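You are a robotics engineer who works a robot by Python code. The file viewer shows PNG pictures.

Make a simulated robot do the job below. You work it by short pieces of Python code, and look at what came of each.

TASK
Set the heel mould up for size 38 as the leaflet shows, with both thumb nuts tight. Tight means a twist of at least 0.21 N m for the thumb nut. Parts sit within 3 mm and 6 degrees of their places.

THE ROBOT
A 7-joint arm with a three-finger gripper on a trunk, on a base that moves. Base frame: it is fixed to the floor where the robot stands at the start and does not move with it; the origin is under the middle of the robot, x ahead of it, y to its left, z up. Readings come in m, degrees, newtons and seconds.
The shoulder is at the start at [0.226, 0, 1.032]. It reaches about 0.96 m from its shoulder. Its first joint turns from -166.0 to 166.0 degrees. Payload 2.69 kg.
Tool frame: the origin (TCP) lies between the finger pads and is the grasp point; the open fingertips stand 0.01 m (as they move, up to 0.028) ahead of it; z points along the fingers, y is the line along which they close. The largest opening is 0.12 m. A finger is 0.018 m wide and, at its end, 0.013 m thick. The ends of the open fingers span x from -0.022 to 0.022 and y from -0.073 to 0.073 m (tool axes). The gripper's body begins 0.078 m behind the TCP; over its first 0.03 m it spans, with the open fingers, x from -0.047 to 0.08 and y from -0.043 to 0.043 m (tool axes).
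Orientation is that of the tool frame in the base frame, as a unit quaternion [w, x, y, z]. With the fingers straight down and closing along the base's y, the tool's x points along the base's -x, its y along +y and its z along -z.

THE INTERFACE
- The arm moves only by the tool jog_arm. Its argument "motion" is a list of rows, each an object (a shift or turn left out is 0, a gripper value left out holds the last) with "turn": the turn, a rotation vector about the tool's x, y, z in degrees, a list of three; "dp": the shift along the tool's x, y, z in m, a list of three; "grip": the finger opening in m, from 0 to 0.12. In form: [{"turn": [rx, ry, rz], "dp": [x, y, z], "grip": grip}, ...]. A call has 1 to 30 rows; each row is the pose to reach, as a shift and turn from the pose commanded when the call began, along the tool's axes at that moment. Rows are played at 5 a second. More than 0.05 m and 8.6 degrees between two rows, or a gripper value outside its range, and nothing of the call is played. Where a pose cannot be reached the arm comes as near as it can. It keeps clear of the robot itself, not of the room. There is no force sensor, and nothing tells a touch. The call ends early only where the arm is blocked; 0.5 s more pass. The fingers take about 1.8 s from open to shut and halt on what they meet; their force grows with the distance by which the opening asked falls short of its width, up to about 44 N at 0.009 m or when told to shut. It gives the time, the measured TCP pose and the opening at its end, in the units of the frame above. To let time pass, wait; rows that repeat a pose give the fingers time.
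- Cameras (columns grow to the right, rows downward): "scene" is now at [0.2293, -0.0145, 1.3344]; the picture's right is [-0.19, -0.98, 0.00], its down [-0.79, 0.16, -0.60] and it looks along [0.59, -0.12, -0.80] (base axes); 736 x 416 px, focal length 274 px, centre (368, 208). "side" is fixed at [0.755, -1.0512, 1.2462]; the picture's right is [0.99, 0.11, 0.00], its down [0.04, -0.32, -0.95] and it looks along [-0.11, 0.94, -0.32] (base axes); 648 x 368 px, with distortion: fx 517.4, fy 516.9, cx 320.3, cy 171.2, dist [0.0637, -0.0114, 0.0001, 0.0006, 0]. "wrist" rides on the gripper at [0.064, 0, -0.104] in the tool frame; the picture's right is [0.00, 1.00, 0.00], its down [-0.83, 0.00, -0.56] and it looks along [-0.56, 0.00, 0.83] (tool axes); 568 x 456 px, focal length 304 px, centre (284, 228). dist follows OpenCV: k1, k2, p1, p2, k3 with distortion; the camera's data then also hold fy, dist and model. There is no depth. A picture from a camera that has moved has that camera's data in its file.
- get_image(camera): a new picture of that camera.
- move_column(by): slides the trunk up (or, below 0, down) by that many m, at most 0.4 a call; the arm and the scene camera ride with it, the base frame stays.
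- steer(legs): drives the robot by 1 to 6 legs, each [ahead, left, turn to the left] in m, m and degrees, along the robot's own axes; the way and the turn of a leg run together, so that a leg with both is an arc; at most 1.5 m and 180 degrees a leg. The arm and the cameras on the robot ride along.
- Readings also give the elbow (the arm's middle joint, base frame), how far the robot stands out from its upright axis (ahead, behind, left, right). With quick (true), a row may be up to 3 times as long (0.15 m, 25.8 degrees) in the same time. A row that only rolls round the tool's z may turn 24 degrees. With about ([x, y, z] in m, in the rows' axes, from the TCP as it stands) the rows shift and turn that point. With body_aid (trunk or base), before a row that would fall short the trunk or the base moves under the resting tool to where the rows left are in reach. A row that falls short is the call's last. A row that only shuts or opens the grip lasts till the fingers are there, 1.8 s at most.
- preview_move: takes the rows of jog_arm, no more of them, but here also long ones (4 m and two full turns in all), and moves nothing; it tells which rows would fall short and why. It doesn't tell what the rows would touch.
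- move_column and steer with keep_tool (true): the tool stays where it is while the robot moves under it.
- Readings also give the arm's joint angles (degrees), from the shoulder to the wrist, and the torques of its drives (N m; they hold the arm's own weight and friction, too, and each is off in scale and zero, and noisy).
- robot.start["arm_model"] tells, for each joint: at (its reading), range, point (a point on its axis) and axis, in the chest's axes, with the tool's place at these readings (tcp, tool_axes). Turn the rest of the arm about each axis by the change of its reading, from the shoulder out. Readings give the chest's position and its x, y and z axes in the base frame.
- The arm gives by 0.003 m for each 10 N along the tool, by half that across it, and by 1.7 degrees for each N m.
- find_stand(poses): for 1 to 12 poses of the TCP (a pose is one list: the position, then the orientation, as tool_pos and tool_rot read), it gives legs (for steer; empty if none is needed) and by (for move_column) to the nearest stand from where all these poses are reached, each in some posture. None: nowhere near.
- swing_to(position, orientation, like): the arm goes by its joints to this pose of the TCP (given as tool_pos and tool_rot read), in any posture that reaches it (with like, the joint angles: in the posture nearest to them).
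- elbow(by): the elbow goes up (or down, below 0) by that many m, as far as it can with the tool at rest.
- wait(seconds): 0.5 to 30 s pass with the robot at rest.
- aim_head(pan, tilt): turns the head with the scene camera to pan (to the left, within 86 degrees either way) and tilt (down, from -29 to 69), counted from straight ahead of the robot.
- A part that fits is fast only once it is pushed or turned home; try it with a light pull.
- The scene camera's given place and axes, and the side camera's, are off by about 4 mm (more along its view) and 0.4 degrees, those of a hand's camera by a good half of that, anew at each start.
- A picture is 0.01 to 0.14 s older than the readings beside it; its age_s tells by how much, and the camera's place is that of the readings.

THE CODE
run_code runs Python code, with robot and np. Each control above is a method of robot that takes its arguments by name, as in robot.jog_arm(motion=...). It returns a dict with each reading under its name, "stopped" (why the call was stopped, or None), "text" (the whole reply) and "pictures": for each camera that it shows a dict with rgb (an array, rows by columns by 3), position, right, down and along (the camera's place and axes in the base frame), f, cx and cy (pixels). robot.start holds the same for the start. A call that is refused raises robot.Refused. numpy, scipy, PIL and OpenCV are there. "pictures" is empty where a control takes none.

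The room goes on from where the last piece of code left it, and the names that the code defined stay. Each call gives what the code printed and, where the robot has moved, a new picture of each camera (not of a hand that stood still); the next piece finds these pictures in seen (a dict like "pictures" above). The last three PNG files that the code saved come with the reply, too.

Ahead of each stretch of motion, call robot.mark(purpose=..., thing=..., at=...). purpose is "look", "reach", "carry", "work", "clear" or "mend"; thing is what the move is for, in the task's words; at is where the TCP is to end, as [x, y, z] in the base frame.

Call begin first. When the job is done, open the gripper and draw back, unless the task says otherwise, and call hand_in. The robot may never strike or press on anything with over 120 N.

Request:
begin()

```text
The code runs in /workdir/runs/start0.
time: 0.0
tool_pos: [0.3153, -0.3025, 1.0632]
tool_rot: [0.0, 0.0, 1.0, 0.001]
width: 0.1199
joint angles: [10.1, 104.0, 51.5, 121.5, 55.5, 112.8, 36.3]
joint torques: [2.0, 12.71, -8.39, -3.3, -0.07, 0.35, -0.1]
elbow: [0.5615, -0.0856, 1.1381]
trunk travel left (down, up): [-0.609, 0.004]
robot x, y, heading: [0.0014, -0.0013, 0.2]
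stands out: [0.629, 0.306, 0.306, 0.384]
chest position: [0.1264, 0.0004, 1.032]
chest axes: [[1.0, 0.0, 0.0], [0.0, 1.0, 0.0], [0.0, 0.0, 1.0]]
head pan, tilt: [-11.2, 53.2]
at 0 s; pictures: scene, wrist, side
```

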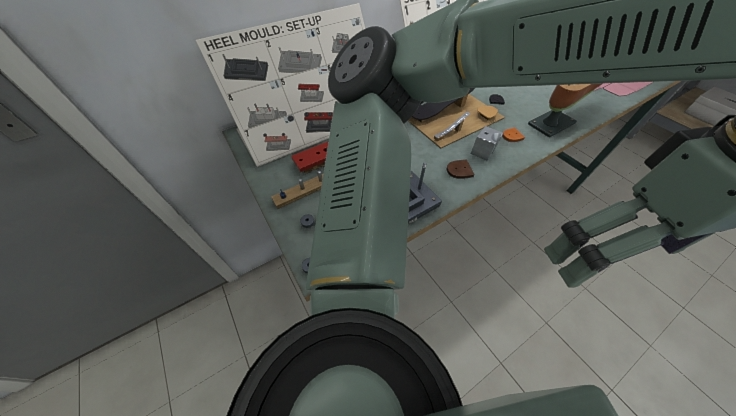

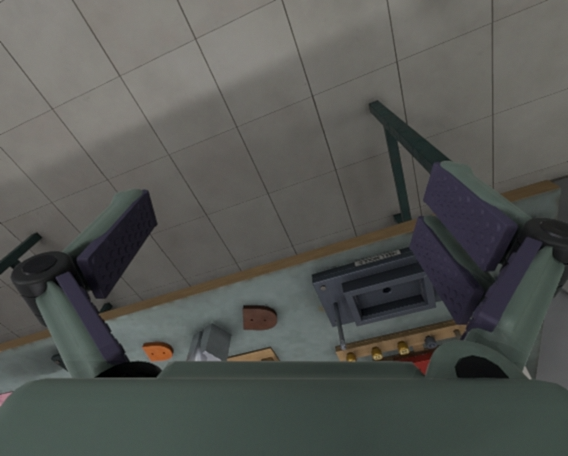

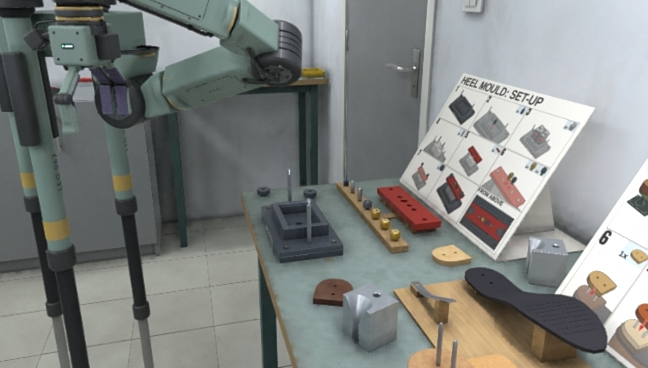

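```python
from PIL import Image
import cv2, json
print(robot.start.keys())
for k,v in robot.start.items():
    if k not in('pictures',): print(k, v)
for n,p in robot.start['pictures'].items():
    print(n,{k:(v if k!='rgb' else v.shape) for k,v in p.items()})
def crop(p,box,s,name):
    im=Image.fromarray(p['rgb'] if isinstance(p,dict) else p).crop(box)
    im=im.resize((int(im.width*s),int(im.height*s)),Image.LANCZOS); im.save(name)
P=robot.start['pictures']
crop(P['side'],(390,60,610,270),5,'a.png')
crop(P['side'],(230,150,480,368),5,'b.png')
crop(P['scene'],(180,0,620,290),3,'c.png')
```

```text
dict_keys(['stopped', 'text', 'time', 'tool_pos', 'tool_rot', 'width', 'joint angles', 'joint torques', 'elbow', 'trunk travel left (down, up)', 'robot x, y, heading', 'stands out', 'chest position', 'chest axes', 'head pan, tilt', 'pictures', 'arm_model'])
stopped None
text time: 0.0
tool_pos: [0.3153, -0.3025, 1.0632]
tool_rot: [0.0, 0.0, 1.0, 0.001]
width: 0.1199
joint angles: [10.1, 104.0, 51.5, 121.5, 55.5, 112.8, 36.3]
joint torques: [2.0, 12.71, -8.39, -3.3, -0.07, 0.35, -0.1]
elbow: [0.5615, -0.0856, 1.1381]
trunk travel left (down, up): [-0.609, 0.004]
robot x, y, heading: [0.0014, -0.0013, 0.2]
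stands out: [0.629, 0.306, 0.306, 0.384]
chest position: [0.1264, 0.0004, 1.032]
chest axes: [[1.0, 0.0, 0.0], [0.0, 1.0, 0.0], [0.0, 0.0, 1.0]]
head pan, tilt: [-11.2, 53.2]
time 0.0
tool_pos [0.3153, -0.3025, 1.0632]
tool_rot [0.0, 0.0, 1.0, 0.001]
width 0.1199
joint angles [10.1, 104.0, 51.5, 121.5, 55.5, 112.8, 36.3]
joint torques [2.0, 12.71, -8.39, -3.3, -0.07, 0.35, -0.1]
elbow [0.5615, -0.0856, 1.1381]
trunk travel left (down, up) [-0.609, 0.004]
robot x, y, heading [0.0014, -0.0013, 0.2]
stands out [0.629, 0.306, 0.306, 0.384]
chest position [0.1264, 0.0004, 1.032]
chest axes [[1.0, 0.0, 0.0], [0.0, 1.0, 0.0], [0.0, 0.0, 1.0]]
head pan, tilt [-11.2, 53.2]
arm_model {'at': [10.13, 103.98, 51.52, 121.54, 55.51, 112.84, 36.26], 'range': [[-164.0, 164.0], [-66.0, 124.0], [-147.0, 147.0], [2.0, 147.0], [-164.0, 164.0], [-115.0, 115.0], [-172.0, 172.0]], 'point': [[0.1, 0.0, 0.1], [0.1, 0.0, 0.0], [0.2032, -0.0184, 0.0261], [0.4338, -0.0877, 0.1083], [0.3717, -0.1693, 0.1714], [0.1897, -0.3028, 0.2665], [0.1897, -0.3028, 0.1965]], 'axis': [[0.0, 0.0, -1.0], [-0.1759, -0.9844, 0.0], [0.9552, -0.1707, 0.2416], [0.0768, -0.6458, -0.7596], [-0.7431, -0.545, 0.3882], [0.5914, -0.8064, 0.0], [0.0, 0.0, -1.0]], 'slides': [False, False, False, False, False, False, False], 'tcp': [0.1897, -0.3028, 0.0311], 'tool_axes': [[-1.0, 0.0001, 0.0], [0.0001, 1.0, 0.0], [0.0, 0.0, -1.0]]}
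scene {'position': array([ 0.2293, -0.0145,  1.3344]), 'right': array([-0.1938, -0.981 ,  0.    ]), 'down': array([-0.7857,  0.1552, -0.5988]), 'along': array([ 0.5875, -0.1161, -0.8009]), 'f': 273.9, 'cx': 368.0, 'cy': 208.0, 'age_s': 0.114, 'rgb': (416, 736, 3)}
wrist {'position': array([ 0.253 , -0.3037,  1.1681]), 'right': array([-4.3e-03,  1.0e+00,  1.0e-04]), 'down': array([0.8314, 0.0035, 0.5558]), 'along': array([ 0.5558,  0.0024, -0.8314]), 'f': 303.6, 'cx': 284.0, 'cy': 228.0, 'age_s': 0.104, 'rgb': (456, 568, 3)}
side {'position': array([ 0.755 , -1.0512,  1.2462]), 'right': array([0.9934, 0.1149, 0.    ]), 'down': array([ 0.037 , -0.32  , -0.9467]), 'along': array([-0.1088,  0.9404, -0.3221]), 'f': 517.4, 'cx': 320.3, 'cy': 171.2, 'fy': 516.9, 'dist': array([ 0.0637, -0.0114,  0.0001,  0.0006,  0.    ]), 'model': 'radial', 'age_s': 0.105, 'rgb': (368, 648, 3)}
at 0 s; pictures: a.png, b.png, c.png
```

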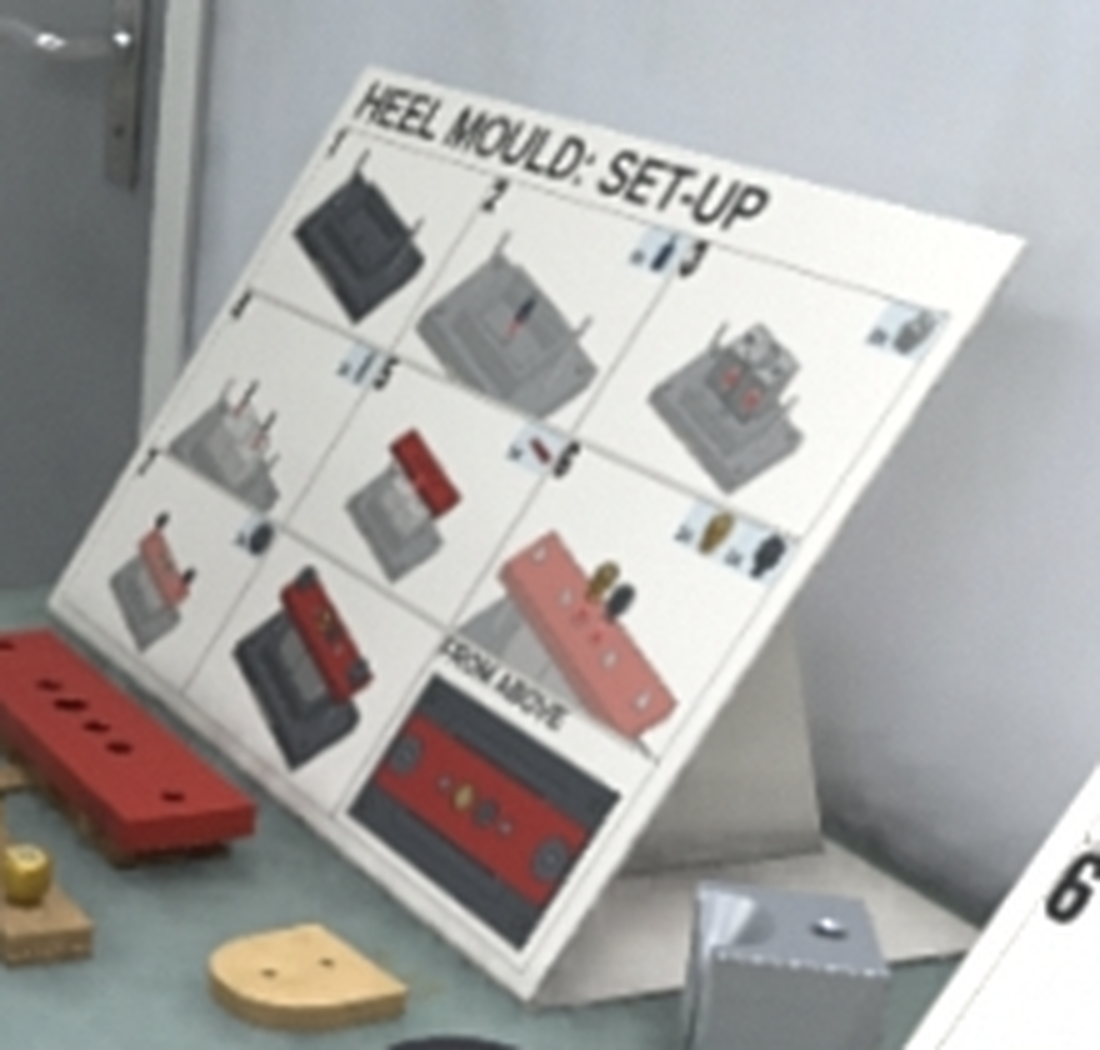

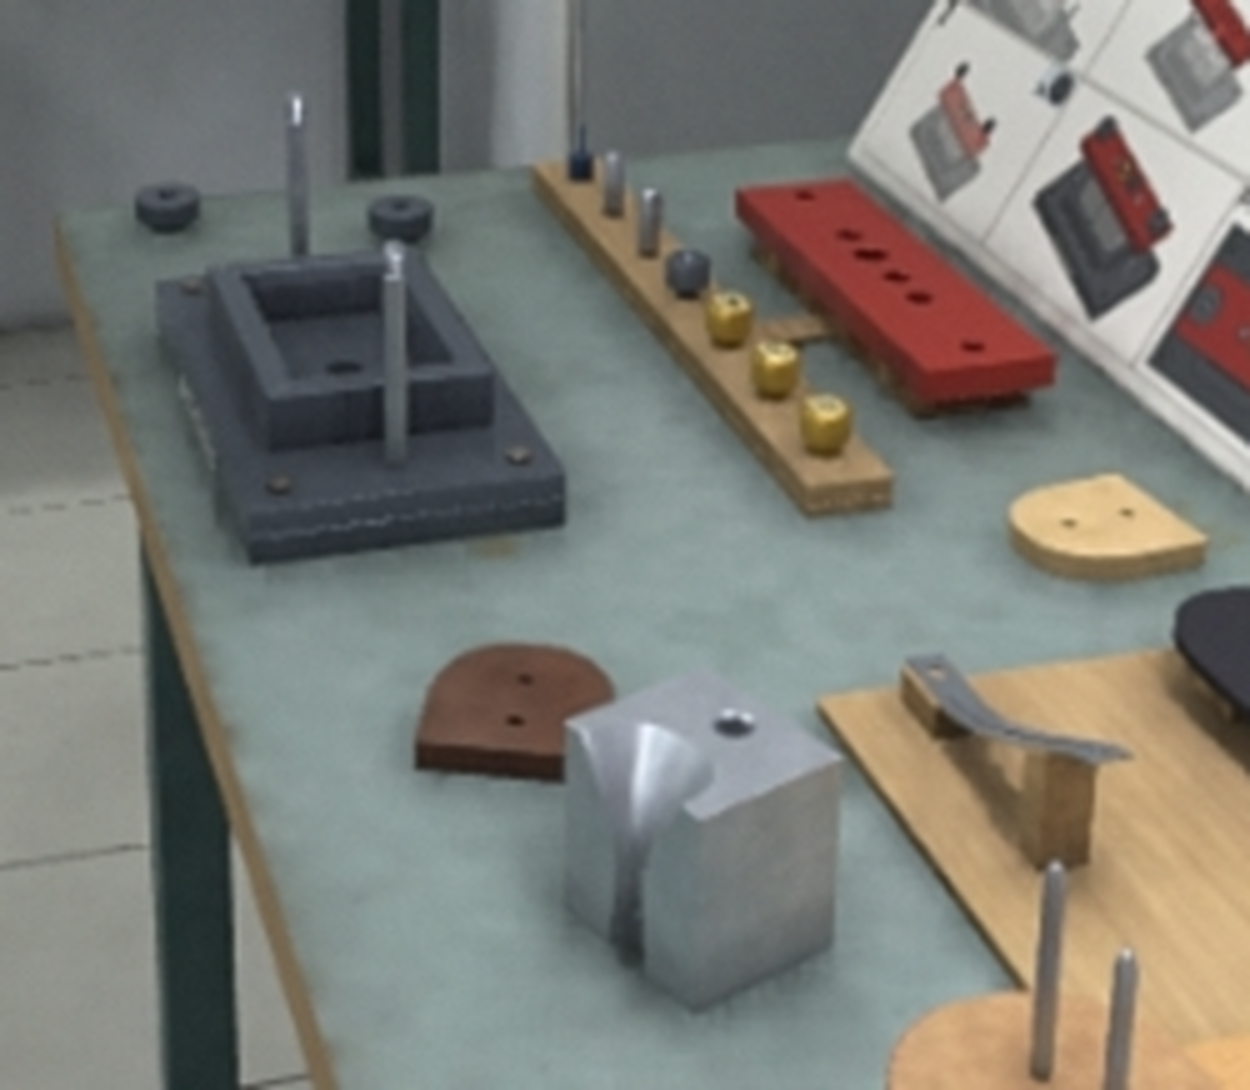

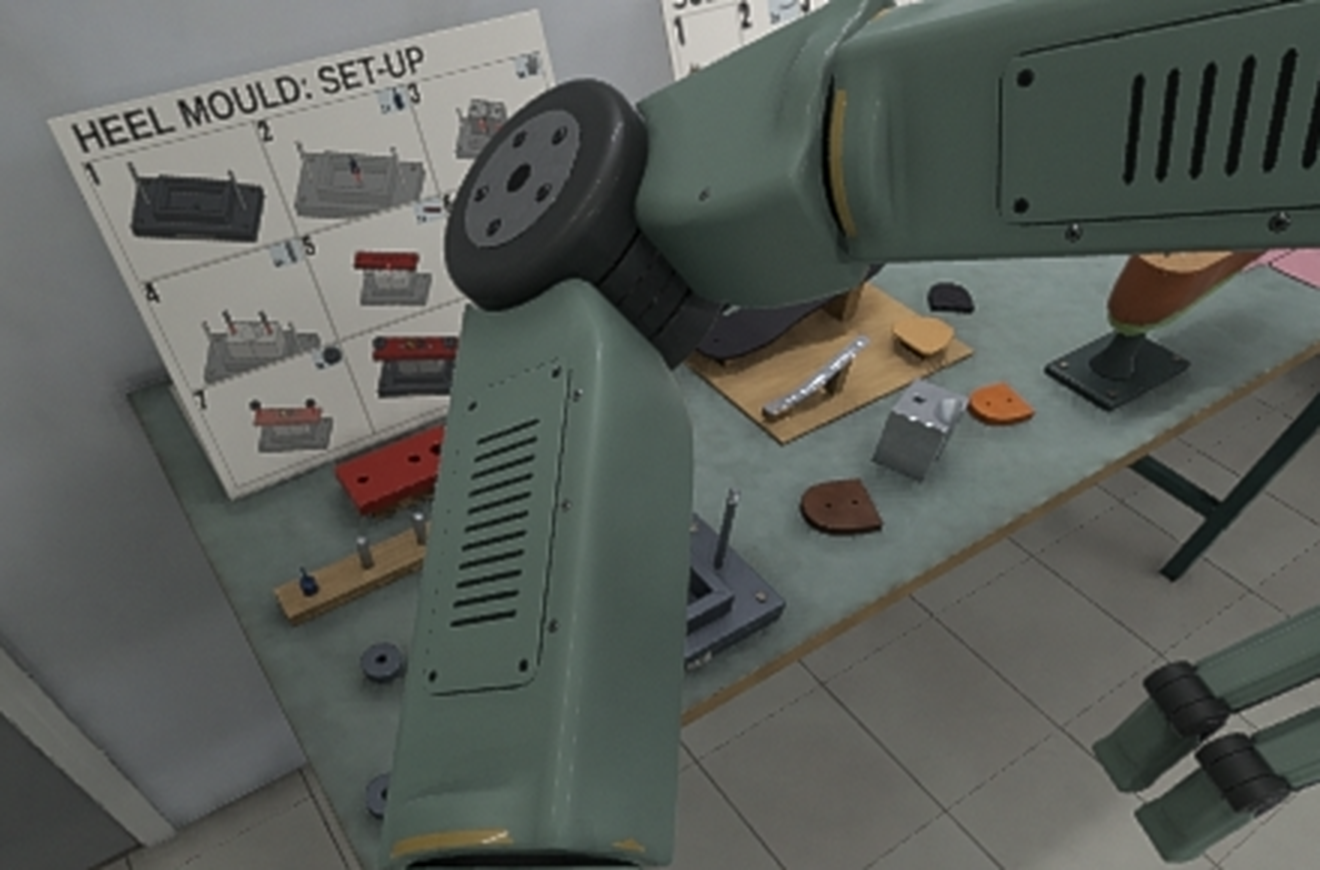

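```python
from scipy.spatial.transform import Rotation as Rot
from scipy.optimize import least_squares
np.set_printoptions(precision=4,suppress=True,linewidth=160)
def camR(c): return np.array([c['right'],c['down'],c['along']],float)
def camK(c): return np.array([[c['f'],0,c['cx']],[0,c.get('fy',c['f']),c['cy']],[0,0,1]],float)
def camD(c): return np.array(c.get('dist',np.zeros(5)),float)
def ray(c,uv):
    p=cv2.undistortPoints(np.array([[uv]],float),camK(c),camD(c))[0,0]
    d=camR(c).T@np.array([p[0],p[1],1]); return d/np.linalg.norm(d)
def proj(c,X):
    X=np.atleast_2d(np.array(X,float)); q=(X-c['position'])@camR(c).T
    x=q[:,0]/q[:,2]; y=q[:,1]/q[:,2]; k1,k2,p1,p2,k3=camD(c); r2=x*x+y*y
    f=1+k1*r2+k2*r2**2+k3*r2**3
    xd=x*f+2*p1*x*y+p2*(r2+2*x*x); yd=y*f+p1*(r2+2*y*y)+2*p2*x*y
    return np.stack([c['f']*xd+c['cx'],c.get('fy',c['f'])*yd+c['cy']],1)
def onz(c,uv,z):
    d=ray(c,uv); return c['position']+d*(z-c['position'][2])/d[2]
def tri(obs):
    A=np.zeros((3,3)); b=np.zeros(3)
    for c,uv in obs:
        d=ray(c,uv); M=np.eye(3)-np.outer(d,d); A+=M; b+=M@c['position']
    X=np.linalg.solve(A,b)
    return X,[np.round(proj(c,X)[0]-uv,1) for c,uv in obs]
S0,D0,W0=P['scene'],P['side'],P['wrist']
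def sb(x,y): return (230+x/5-.5,150+y/5-.5)
def sa(x,y): return (390+x/5-.5,60+y/5-.5)
def sc(x,y): return (180+x/3-.5,y/3-.5)
for n,a,b in [('stud R top',sb(396,245),sc(733,491)),('nut far',sb(401,204),sc(381,658)),('pin',sb(582,150),sc(307,574)),('dowel1',sb(612,154),sc(362,538)),('half hole',sb(735,721),sc(920,400)),('plate hole',sb(805,194),sc(362,480)),('leaf TL',sa(370,65),sc(48,120)),('leaf TR',sa(1027,240),sc(540,9)),('leaf BL',sa(47,605),sc(232,499)),('screw',sb(279,484),sc(761,597)),('table corner', sb(58,215), sc(372,880))]:
    print(n,*tri([(D0,a),(S0,b)]))
crop(W0,(130,200,520,390),4,'a.png')
```

```text
stud R top [ 0.6382 -0.2205  0.9103] [array([-0.2,  0.2]), array([-0.1, -0.2])]
nut far [0.6028 0.0541 0.8204] [array([ 0.1, -0.1]), array([0.1, 0.1])]
pin [0.684  0.1044 0.8337] [array([ 0.7, -0.7]), array([0.5, 0.8])]
dowel1 [0.7004 0.0574 0.8489] [array([ 0.6, -0.6]), array([0.4, 0.7])]
half hole [ 0.7593 -0.4422  0.8668] [array([-0.6,  0.5]), array([-0.2, -0.3])]
plate hole [0.7872 0.0569 0.8328] [array([ 0.3, -0.3]), array([0.2, 0.3])]
leaf TL [0.9506 0.2312 1.0709] [array([ 0.3, -0.8]), array([0.5, 1. ])]
leaf TR [ 1.1013 -0.1639  1.072 ] [array([ 0.9, -1.8]), array([0.2, 1.4])]
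leaf BL [0.8104 0.176  0.8099] [array([ 0.2, -0.3]), array([0.2, 0.3])]
screw [ 0.5993 -0.2448  0.8278] [array([-0.3,  0.2]), array([-0.1, -0.2])]
table corner [0.4373 0.0724 0.8016] [array([ 0.9, -0.5]), array([0.7, 1.1])]
at 0 s; pictures: a.png
```

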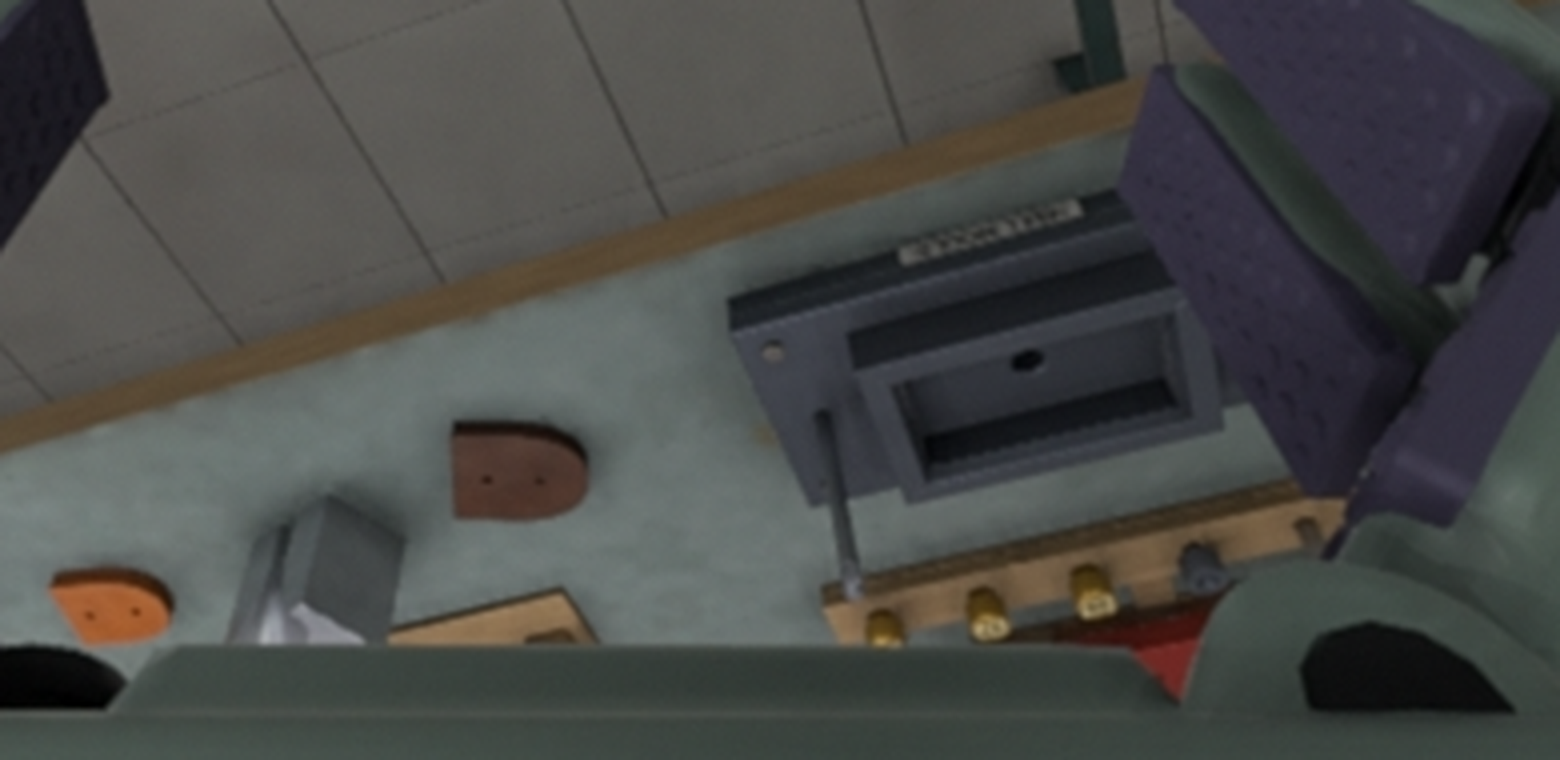

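```python
def rect(c,O,U,V,w,h,ppm,name=None,interp=cv2.INTER_CUBIC):
    nx,ny=int(w*ppm),int(h*ppm)
    u,v=np.meshgrid((np.arange(nx)+.5)/ppm,(np.arange(ny)+.5)/ppm)
    X=np.array(O)+u.reshape(-1,1)*np.array(U)+v.reshape(-1,1)*np.array(V)
    m=proj(c,X).reshape(ny,nx,2).astype(np.float32)
    im=cv2.remap(c['rgb'],m[...,0],m[...,1],interp)
    if name: Image.fromarray(im).save(name)
    return im
TL=np.array([0.9506,0.2312,1.0709]);TR=np.array([1.1013,-0.1639,1.072]);BL=np.array([0.8104,0.176,0.8099])
LU=(TR-TL);LW=np.linalg.norm(LU);LU/=LW;LV=BL-TL;LH=np.linalg.norm(LV);LV/=LH
print(LW,LH,LU,LV,LU@LV)
rect(D0,TL,LU,LV,LW,LH,3500,'a.png');rect(S0,TL,LU,LV,LW,LH,3500,'b.png');
```

```text
0.42286606626685 0.3013703369610221 [ 0.3564 -0.9343  0.0026] [-0.4652 -0.1832 -0.866 ] 0.003093865349253176
at 0 s; pictures: a.png, b.png
```

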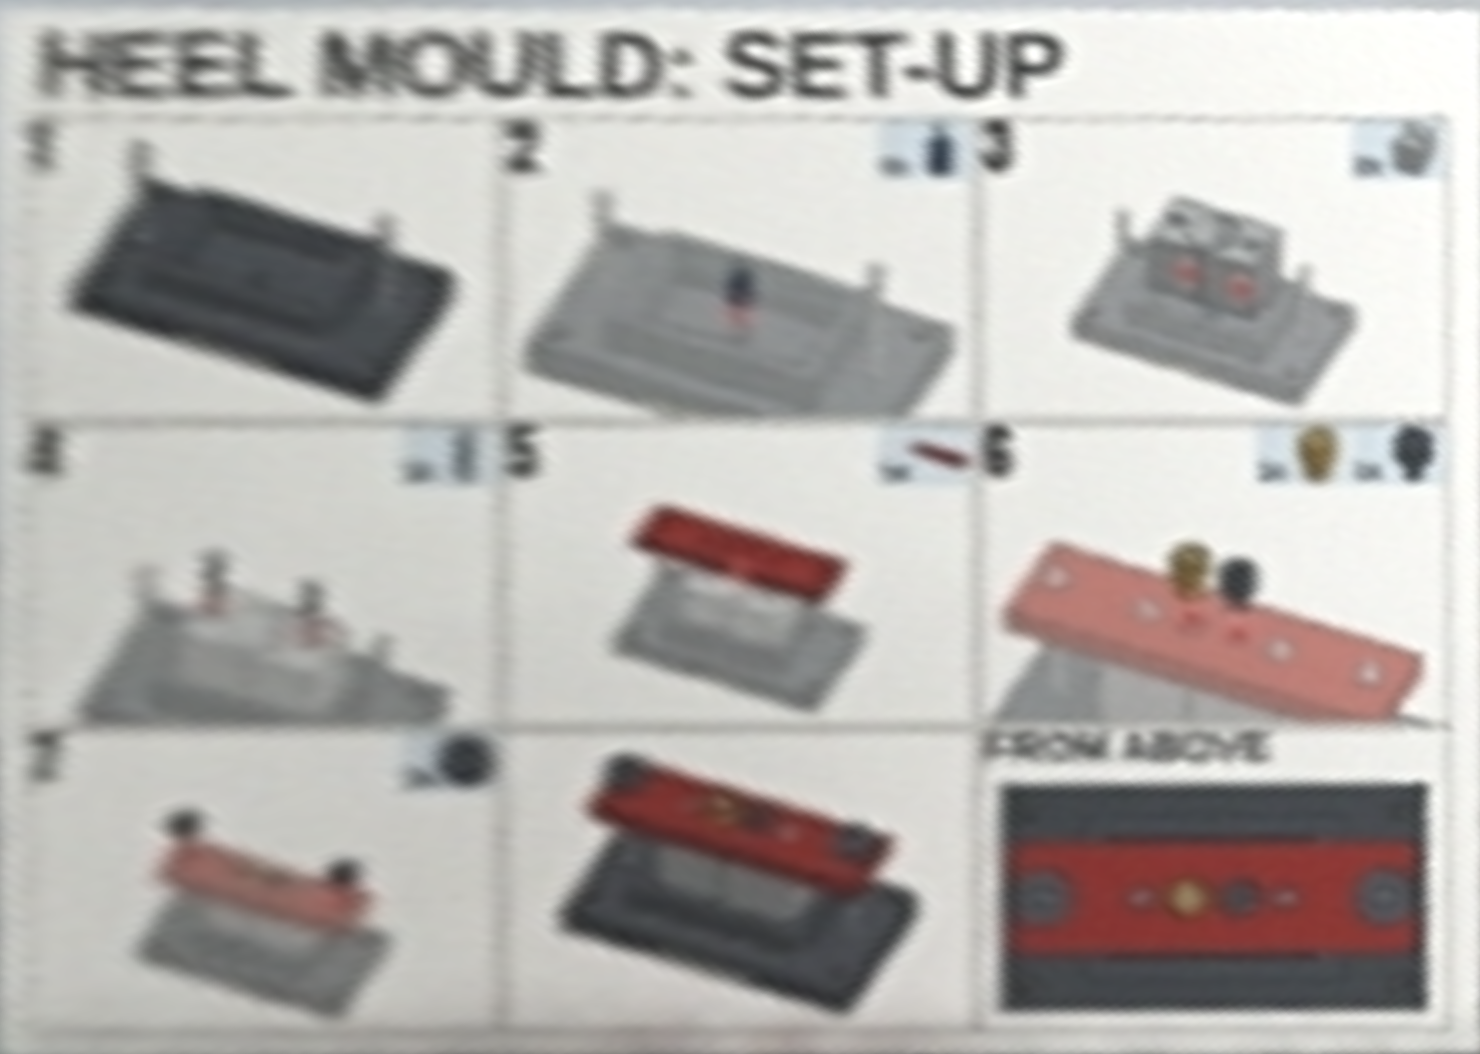

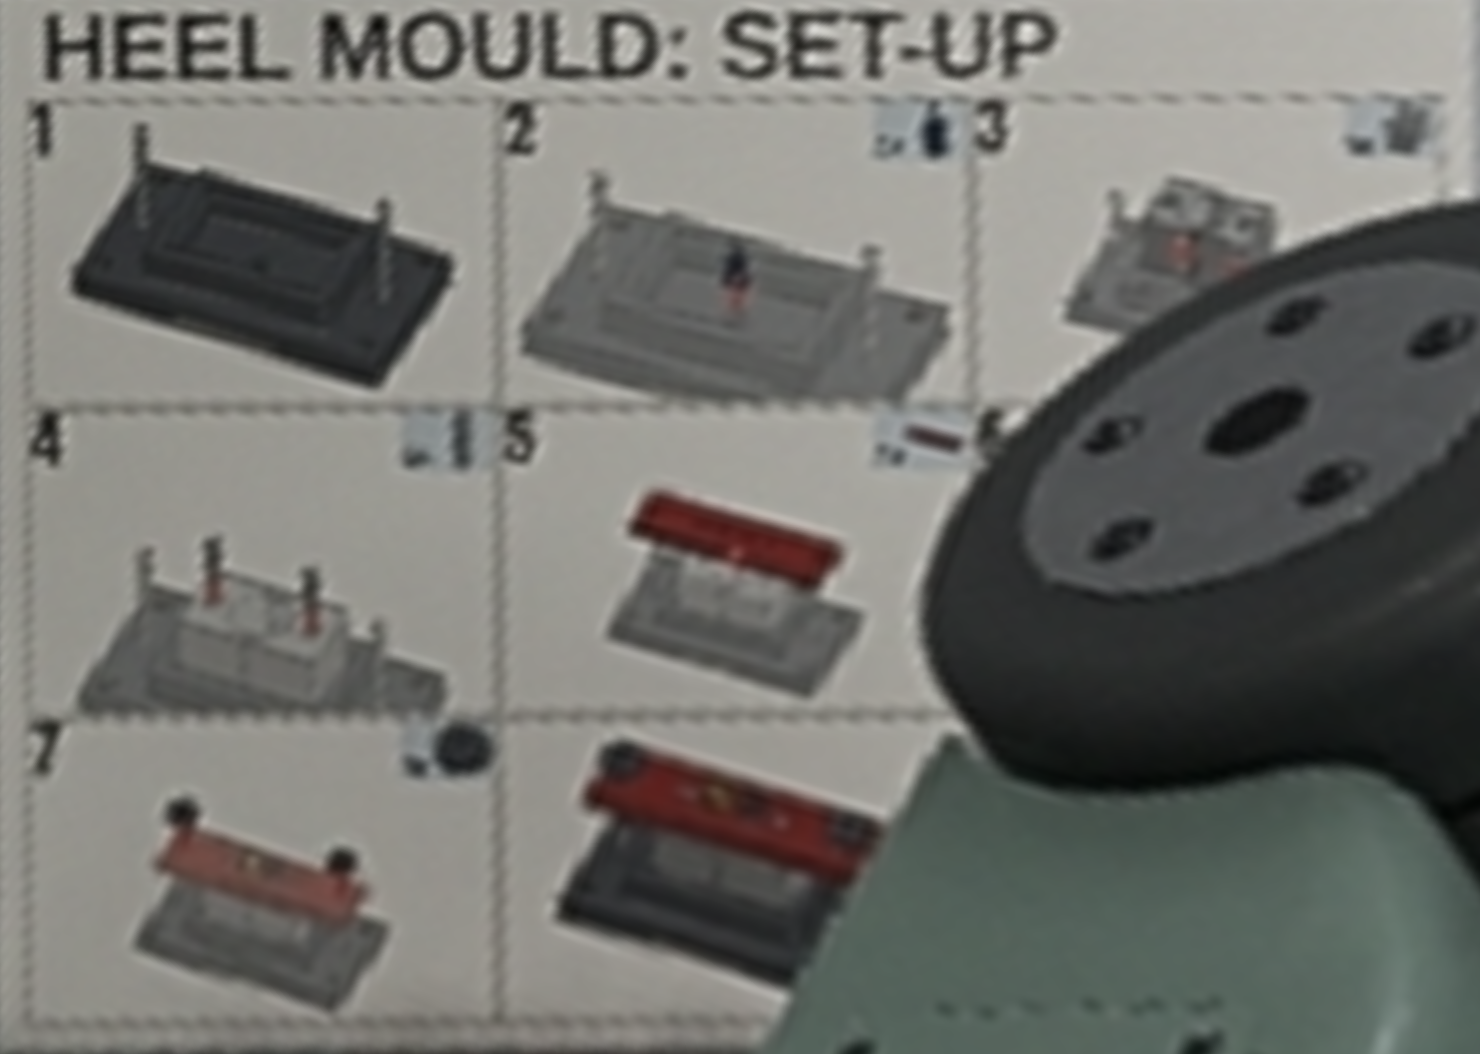

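```python
crop(S0,(520,120,736,310),5,'a.png')
crop(W0,(0,130,568,420),2.8,'b.png')
crop(D0,(0,0,220,160),6,'c.png')
```

```text
at 0 s; pictures: a.png, b.png, c.png
```

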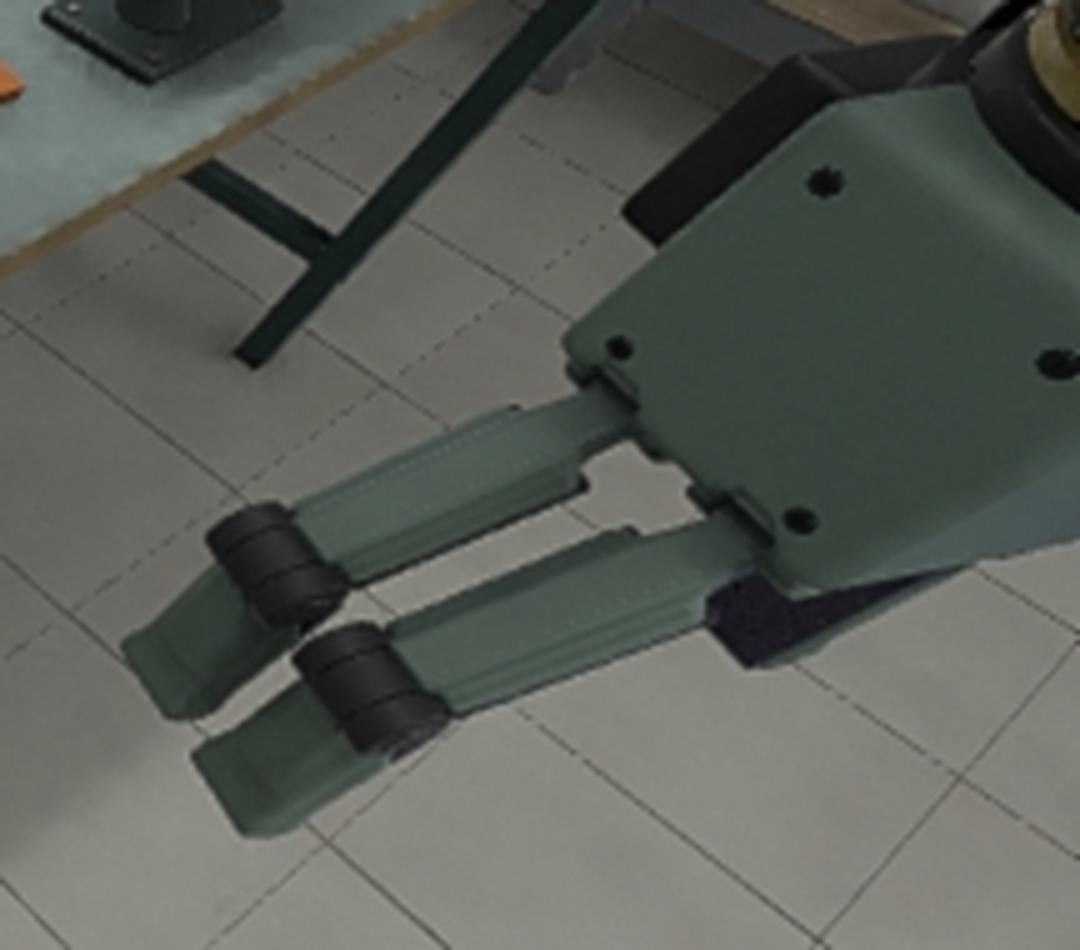

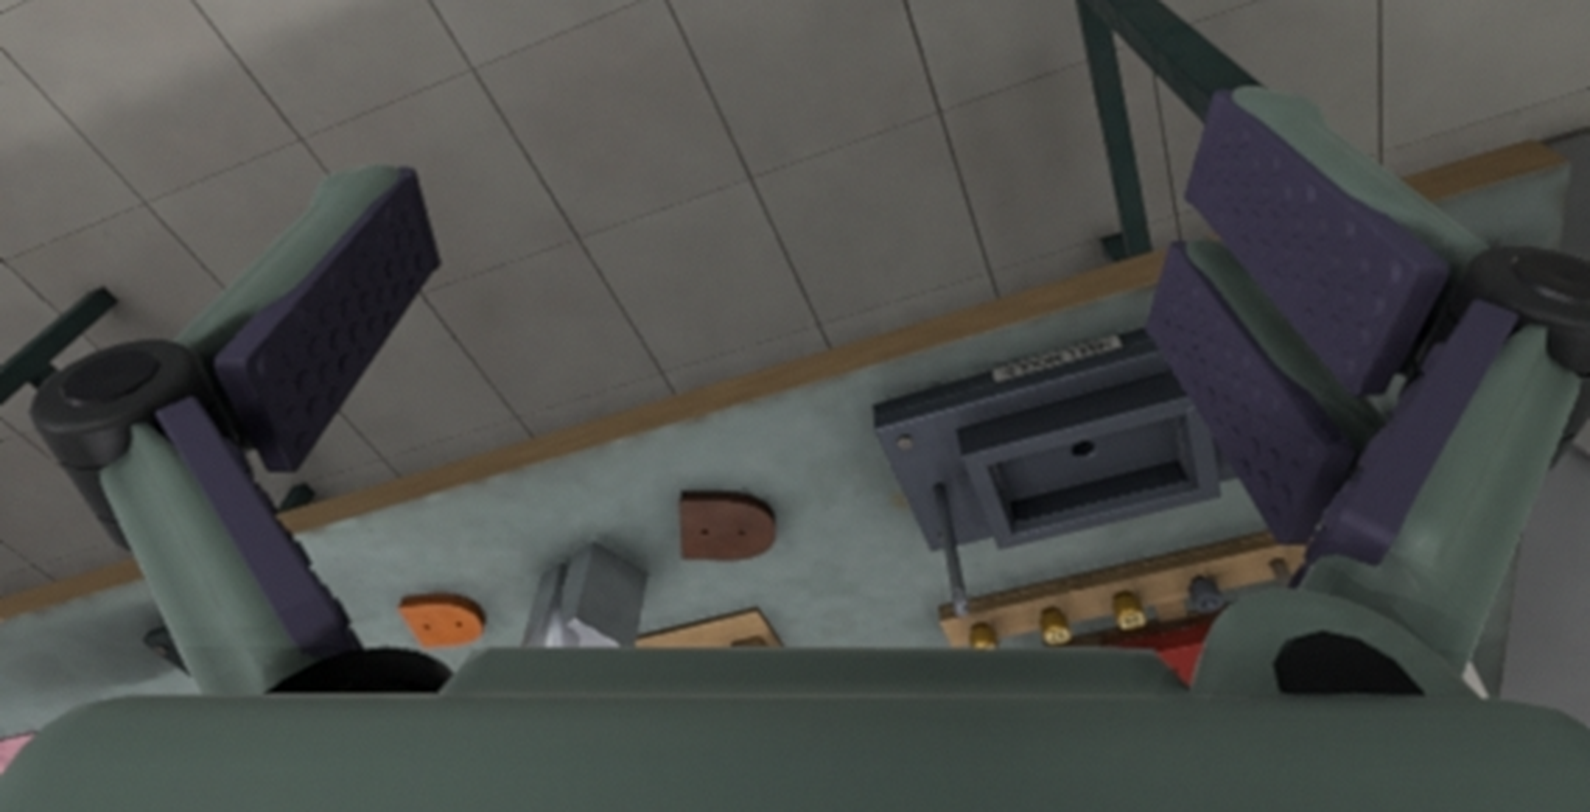

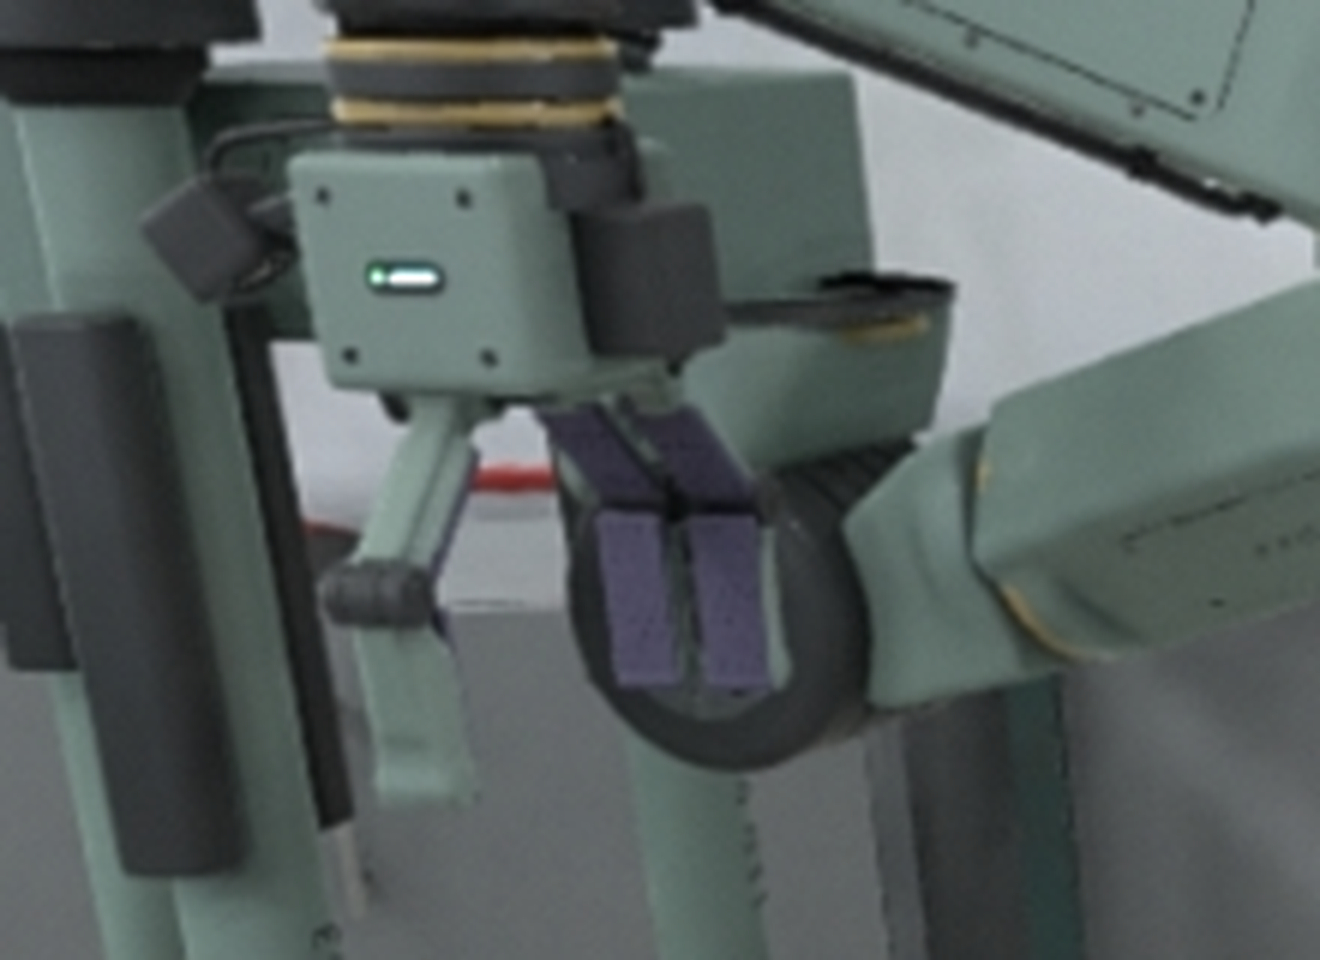

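```python
def topview(c,x0,x1,y0,y1,z,ppm,name,grid=0.05):
    # image: up = +x, left = +y
    im=rect(c,[x1,y1,z],[0,-1,0],[-1,0,0],y1-y0,x1-x0,ppm).copy()
    if grid:
        for x in np.arange(np.ceil(x0/grid)*grid,x1,grid):
            r=int((x1-x)*ppm); cv2.line(im,(0,r),(12,r),(255,255,0),1); cv2.putText(im,'%.3f'%x,(14,r+4),0,.4,(255,255,0),1)
            for y in np.arange(np.ceil(y0/grid)*grid,y1,grid):
                cv2.drawMarker(im,(int((y1-y)*ppm),r),(255,255,0),0,5,1)
        for y in np.arange(np.ceil(y0/grid)*grid,y1,grid):
            q=int((y1-y)*ppm); cv2.putText(im,'%.3f'%y,(q-20,12),0,.4,(255,255,0),1)
    if name: Image.fromarray(im).save(name)
    return im
topview(D0,0.4,1.25,-0.6,0.25,0.802,1500,'a.png');topview(S0,0.4,1.25,-0.6,0.25,0.802,1500,'b.png');
crop(D0,(480,200,648,368),6,'c.png')
```

```text
at 0 s; pictures: a.png, b.png, c.png
```

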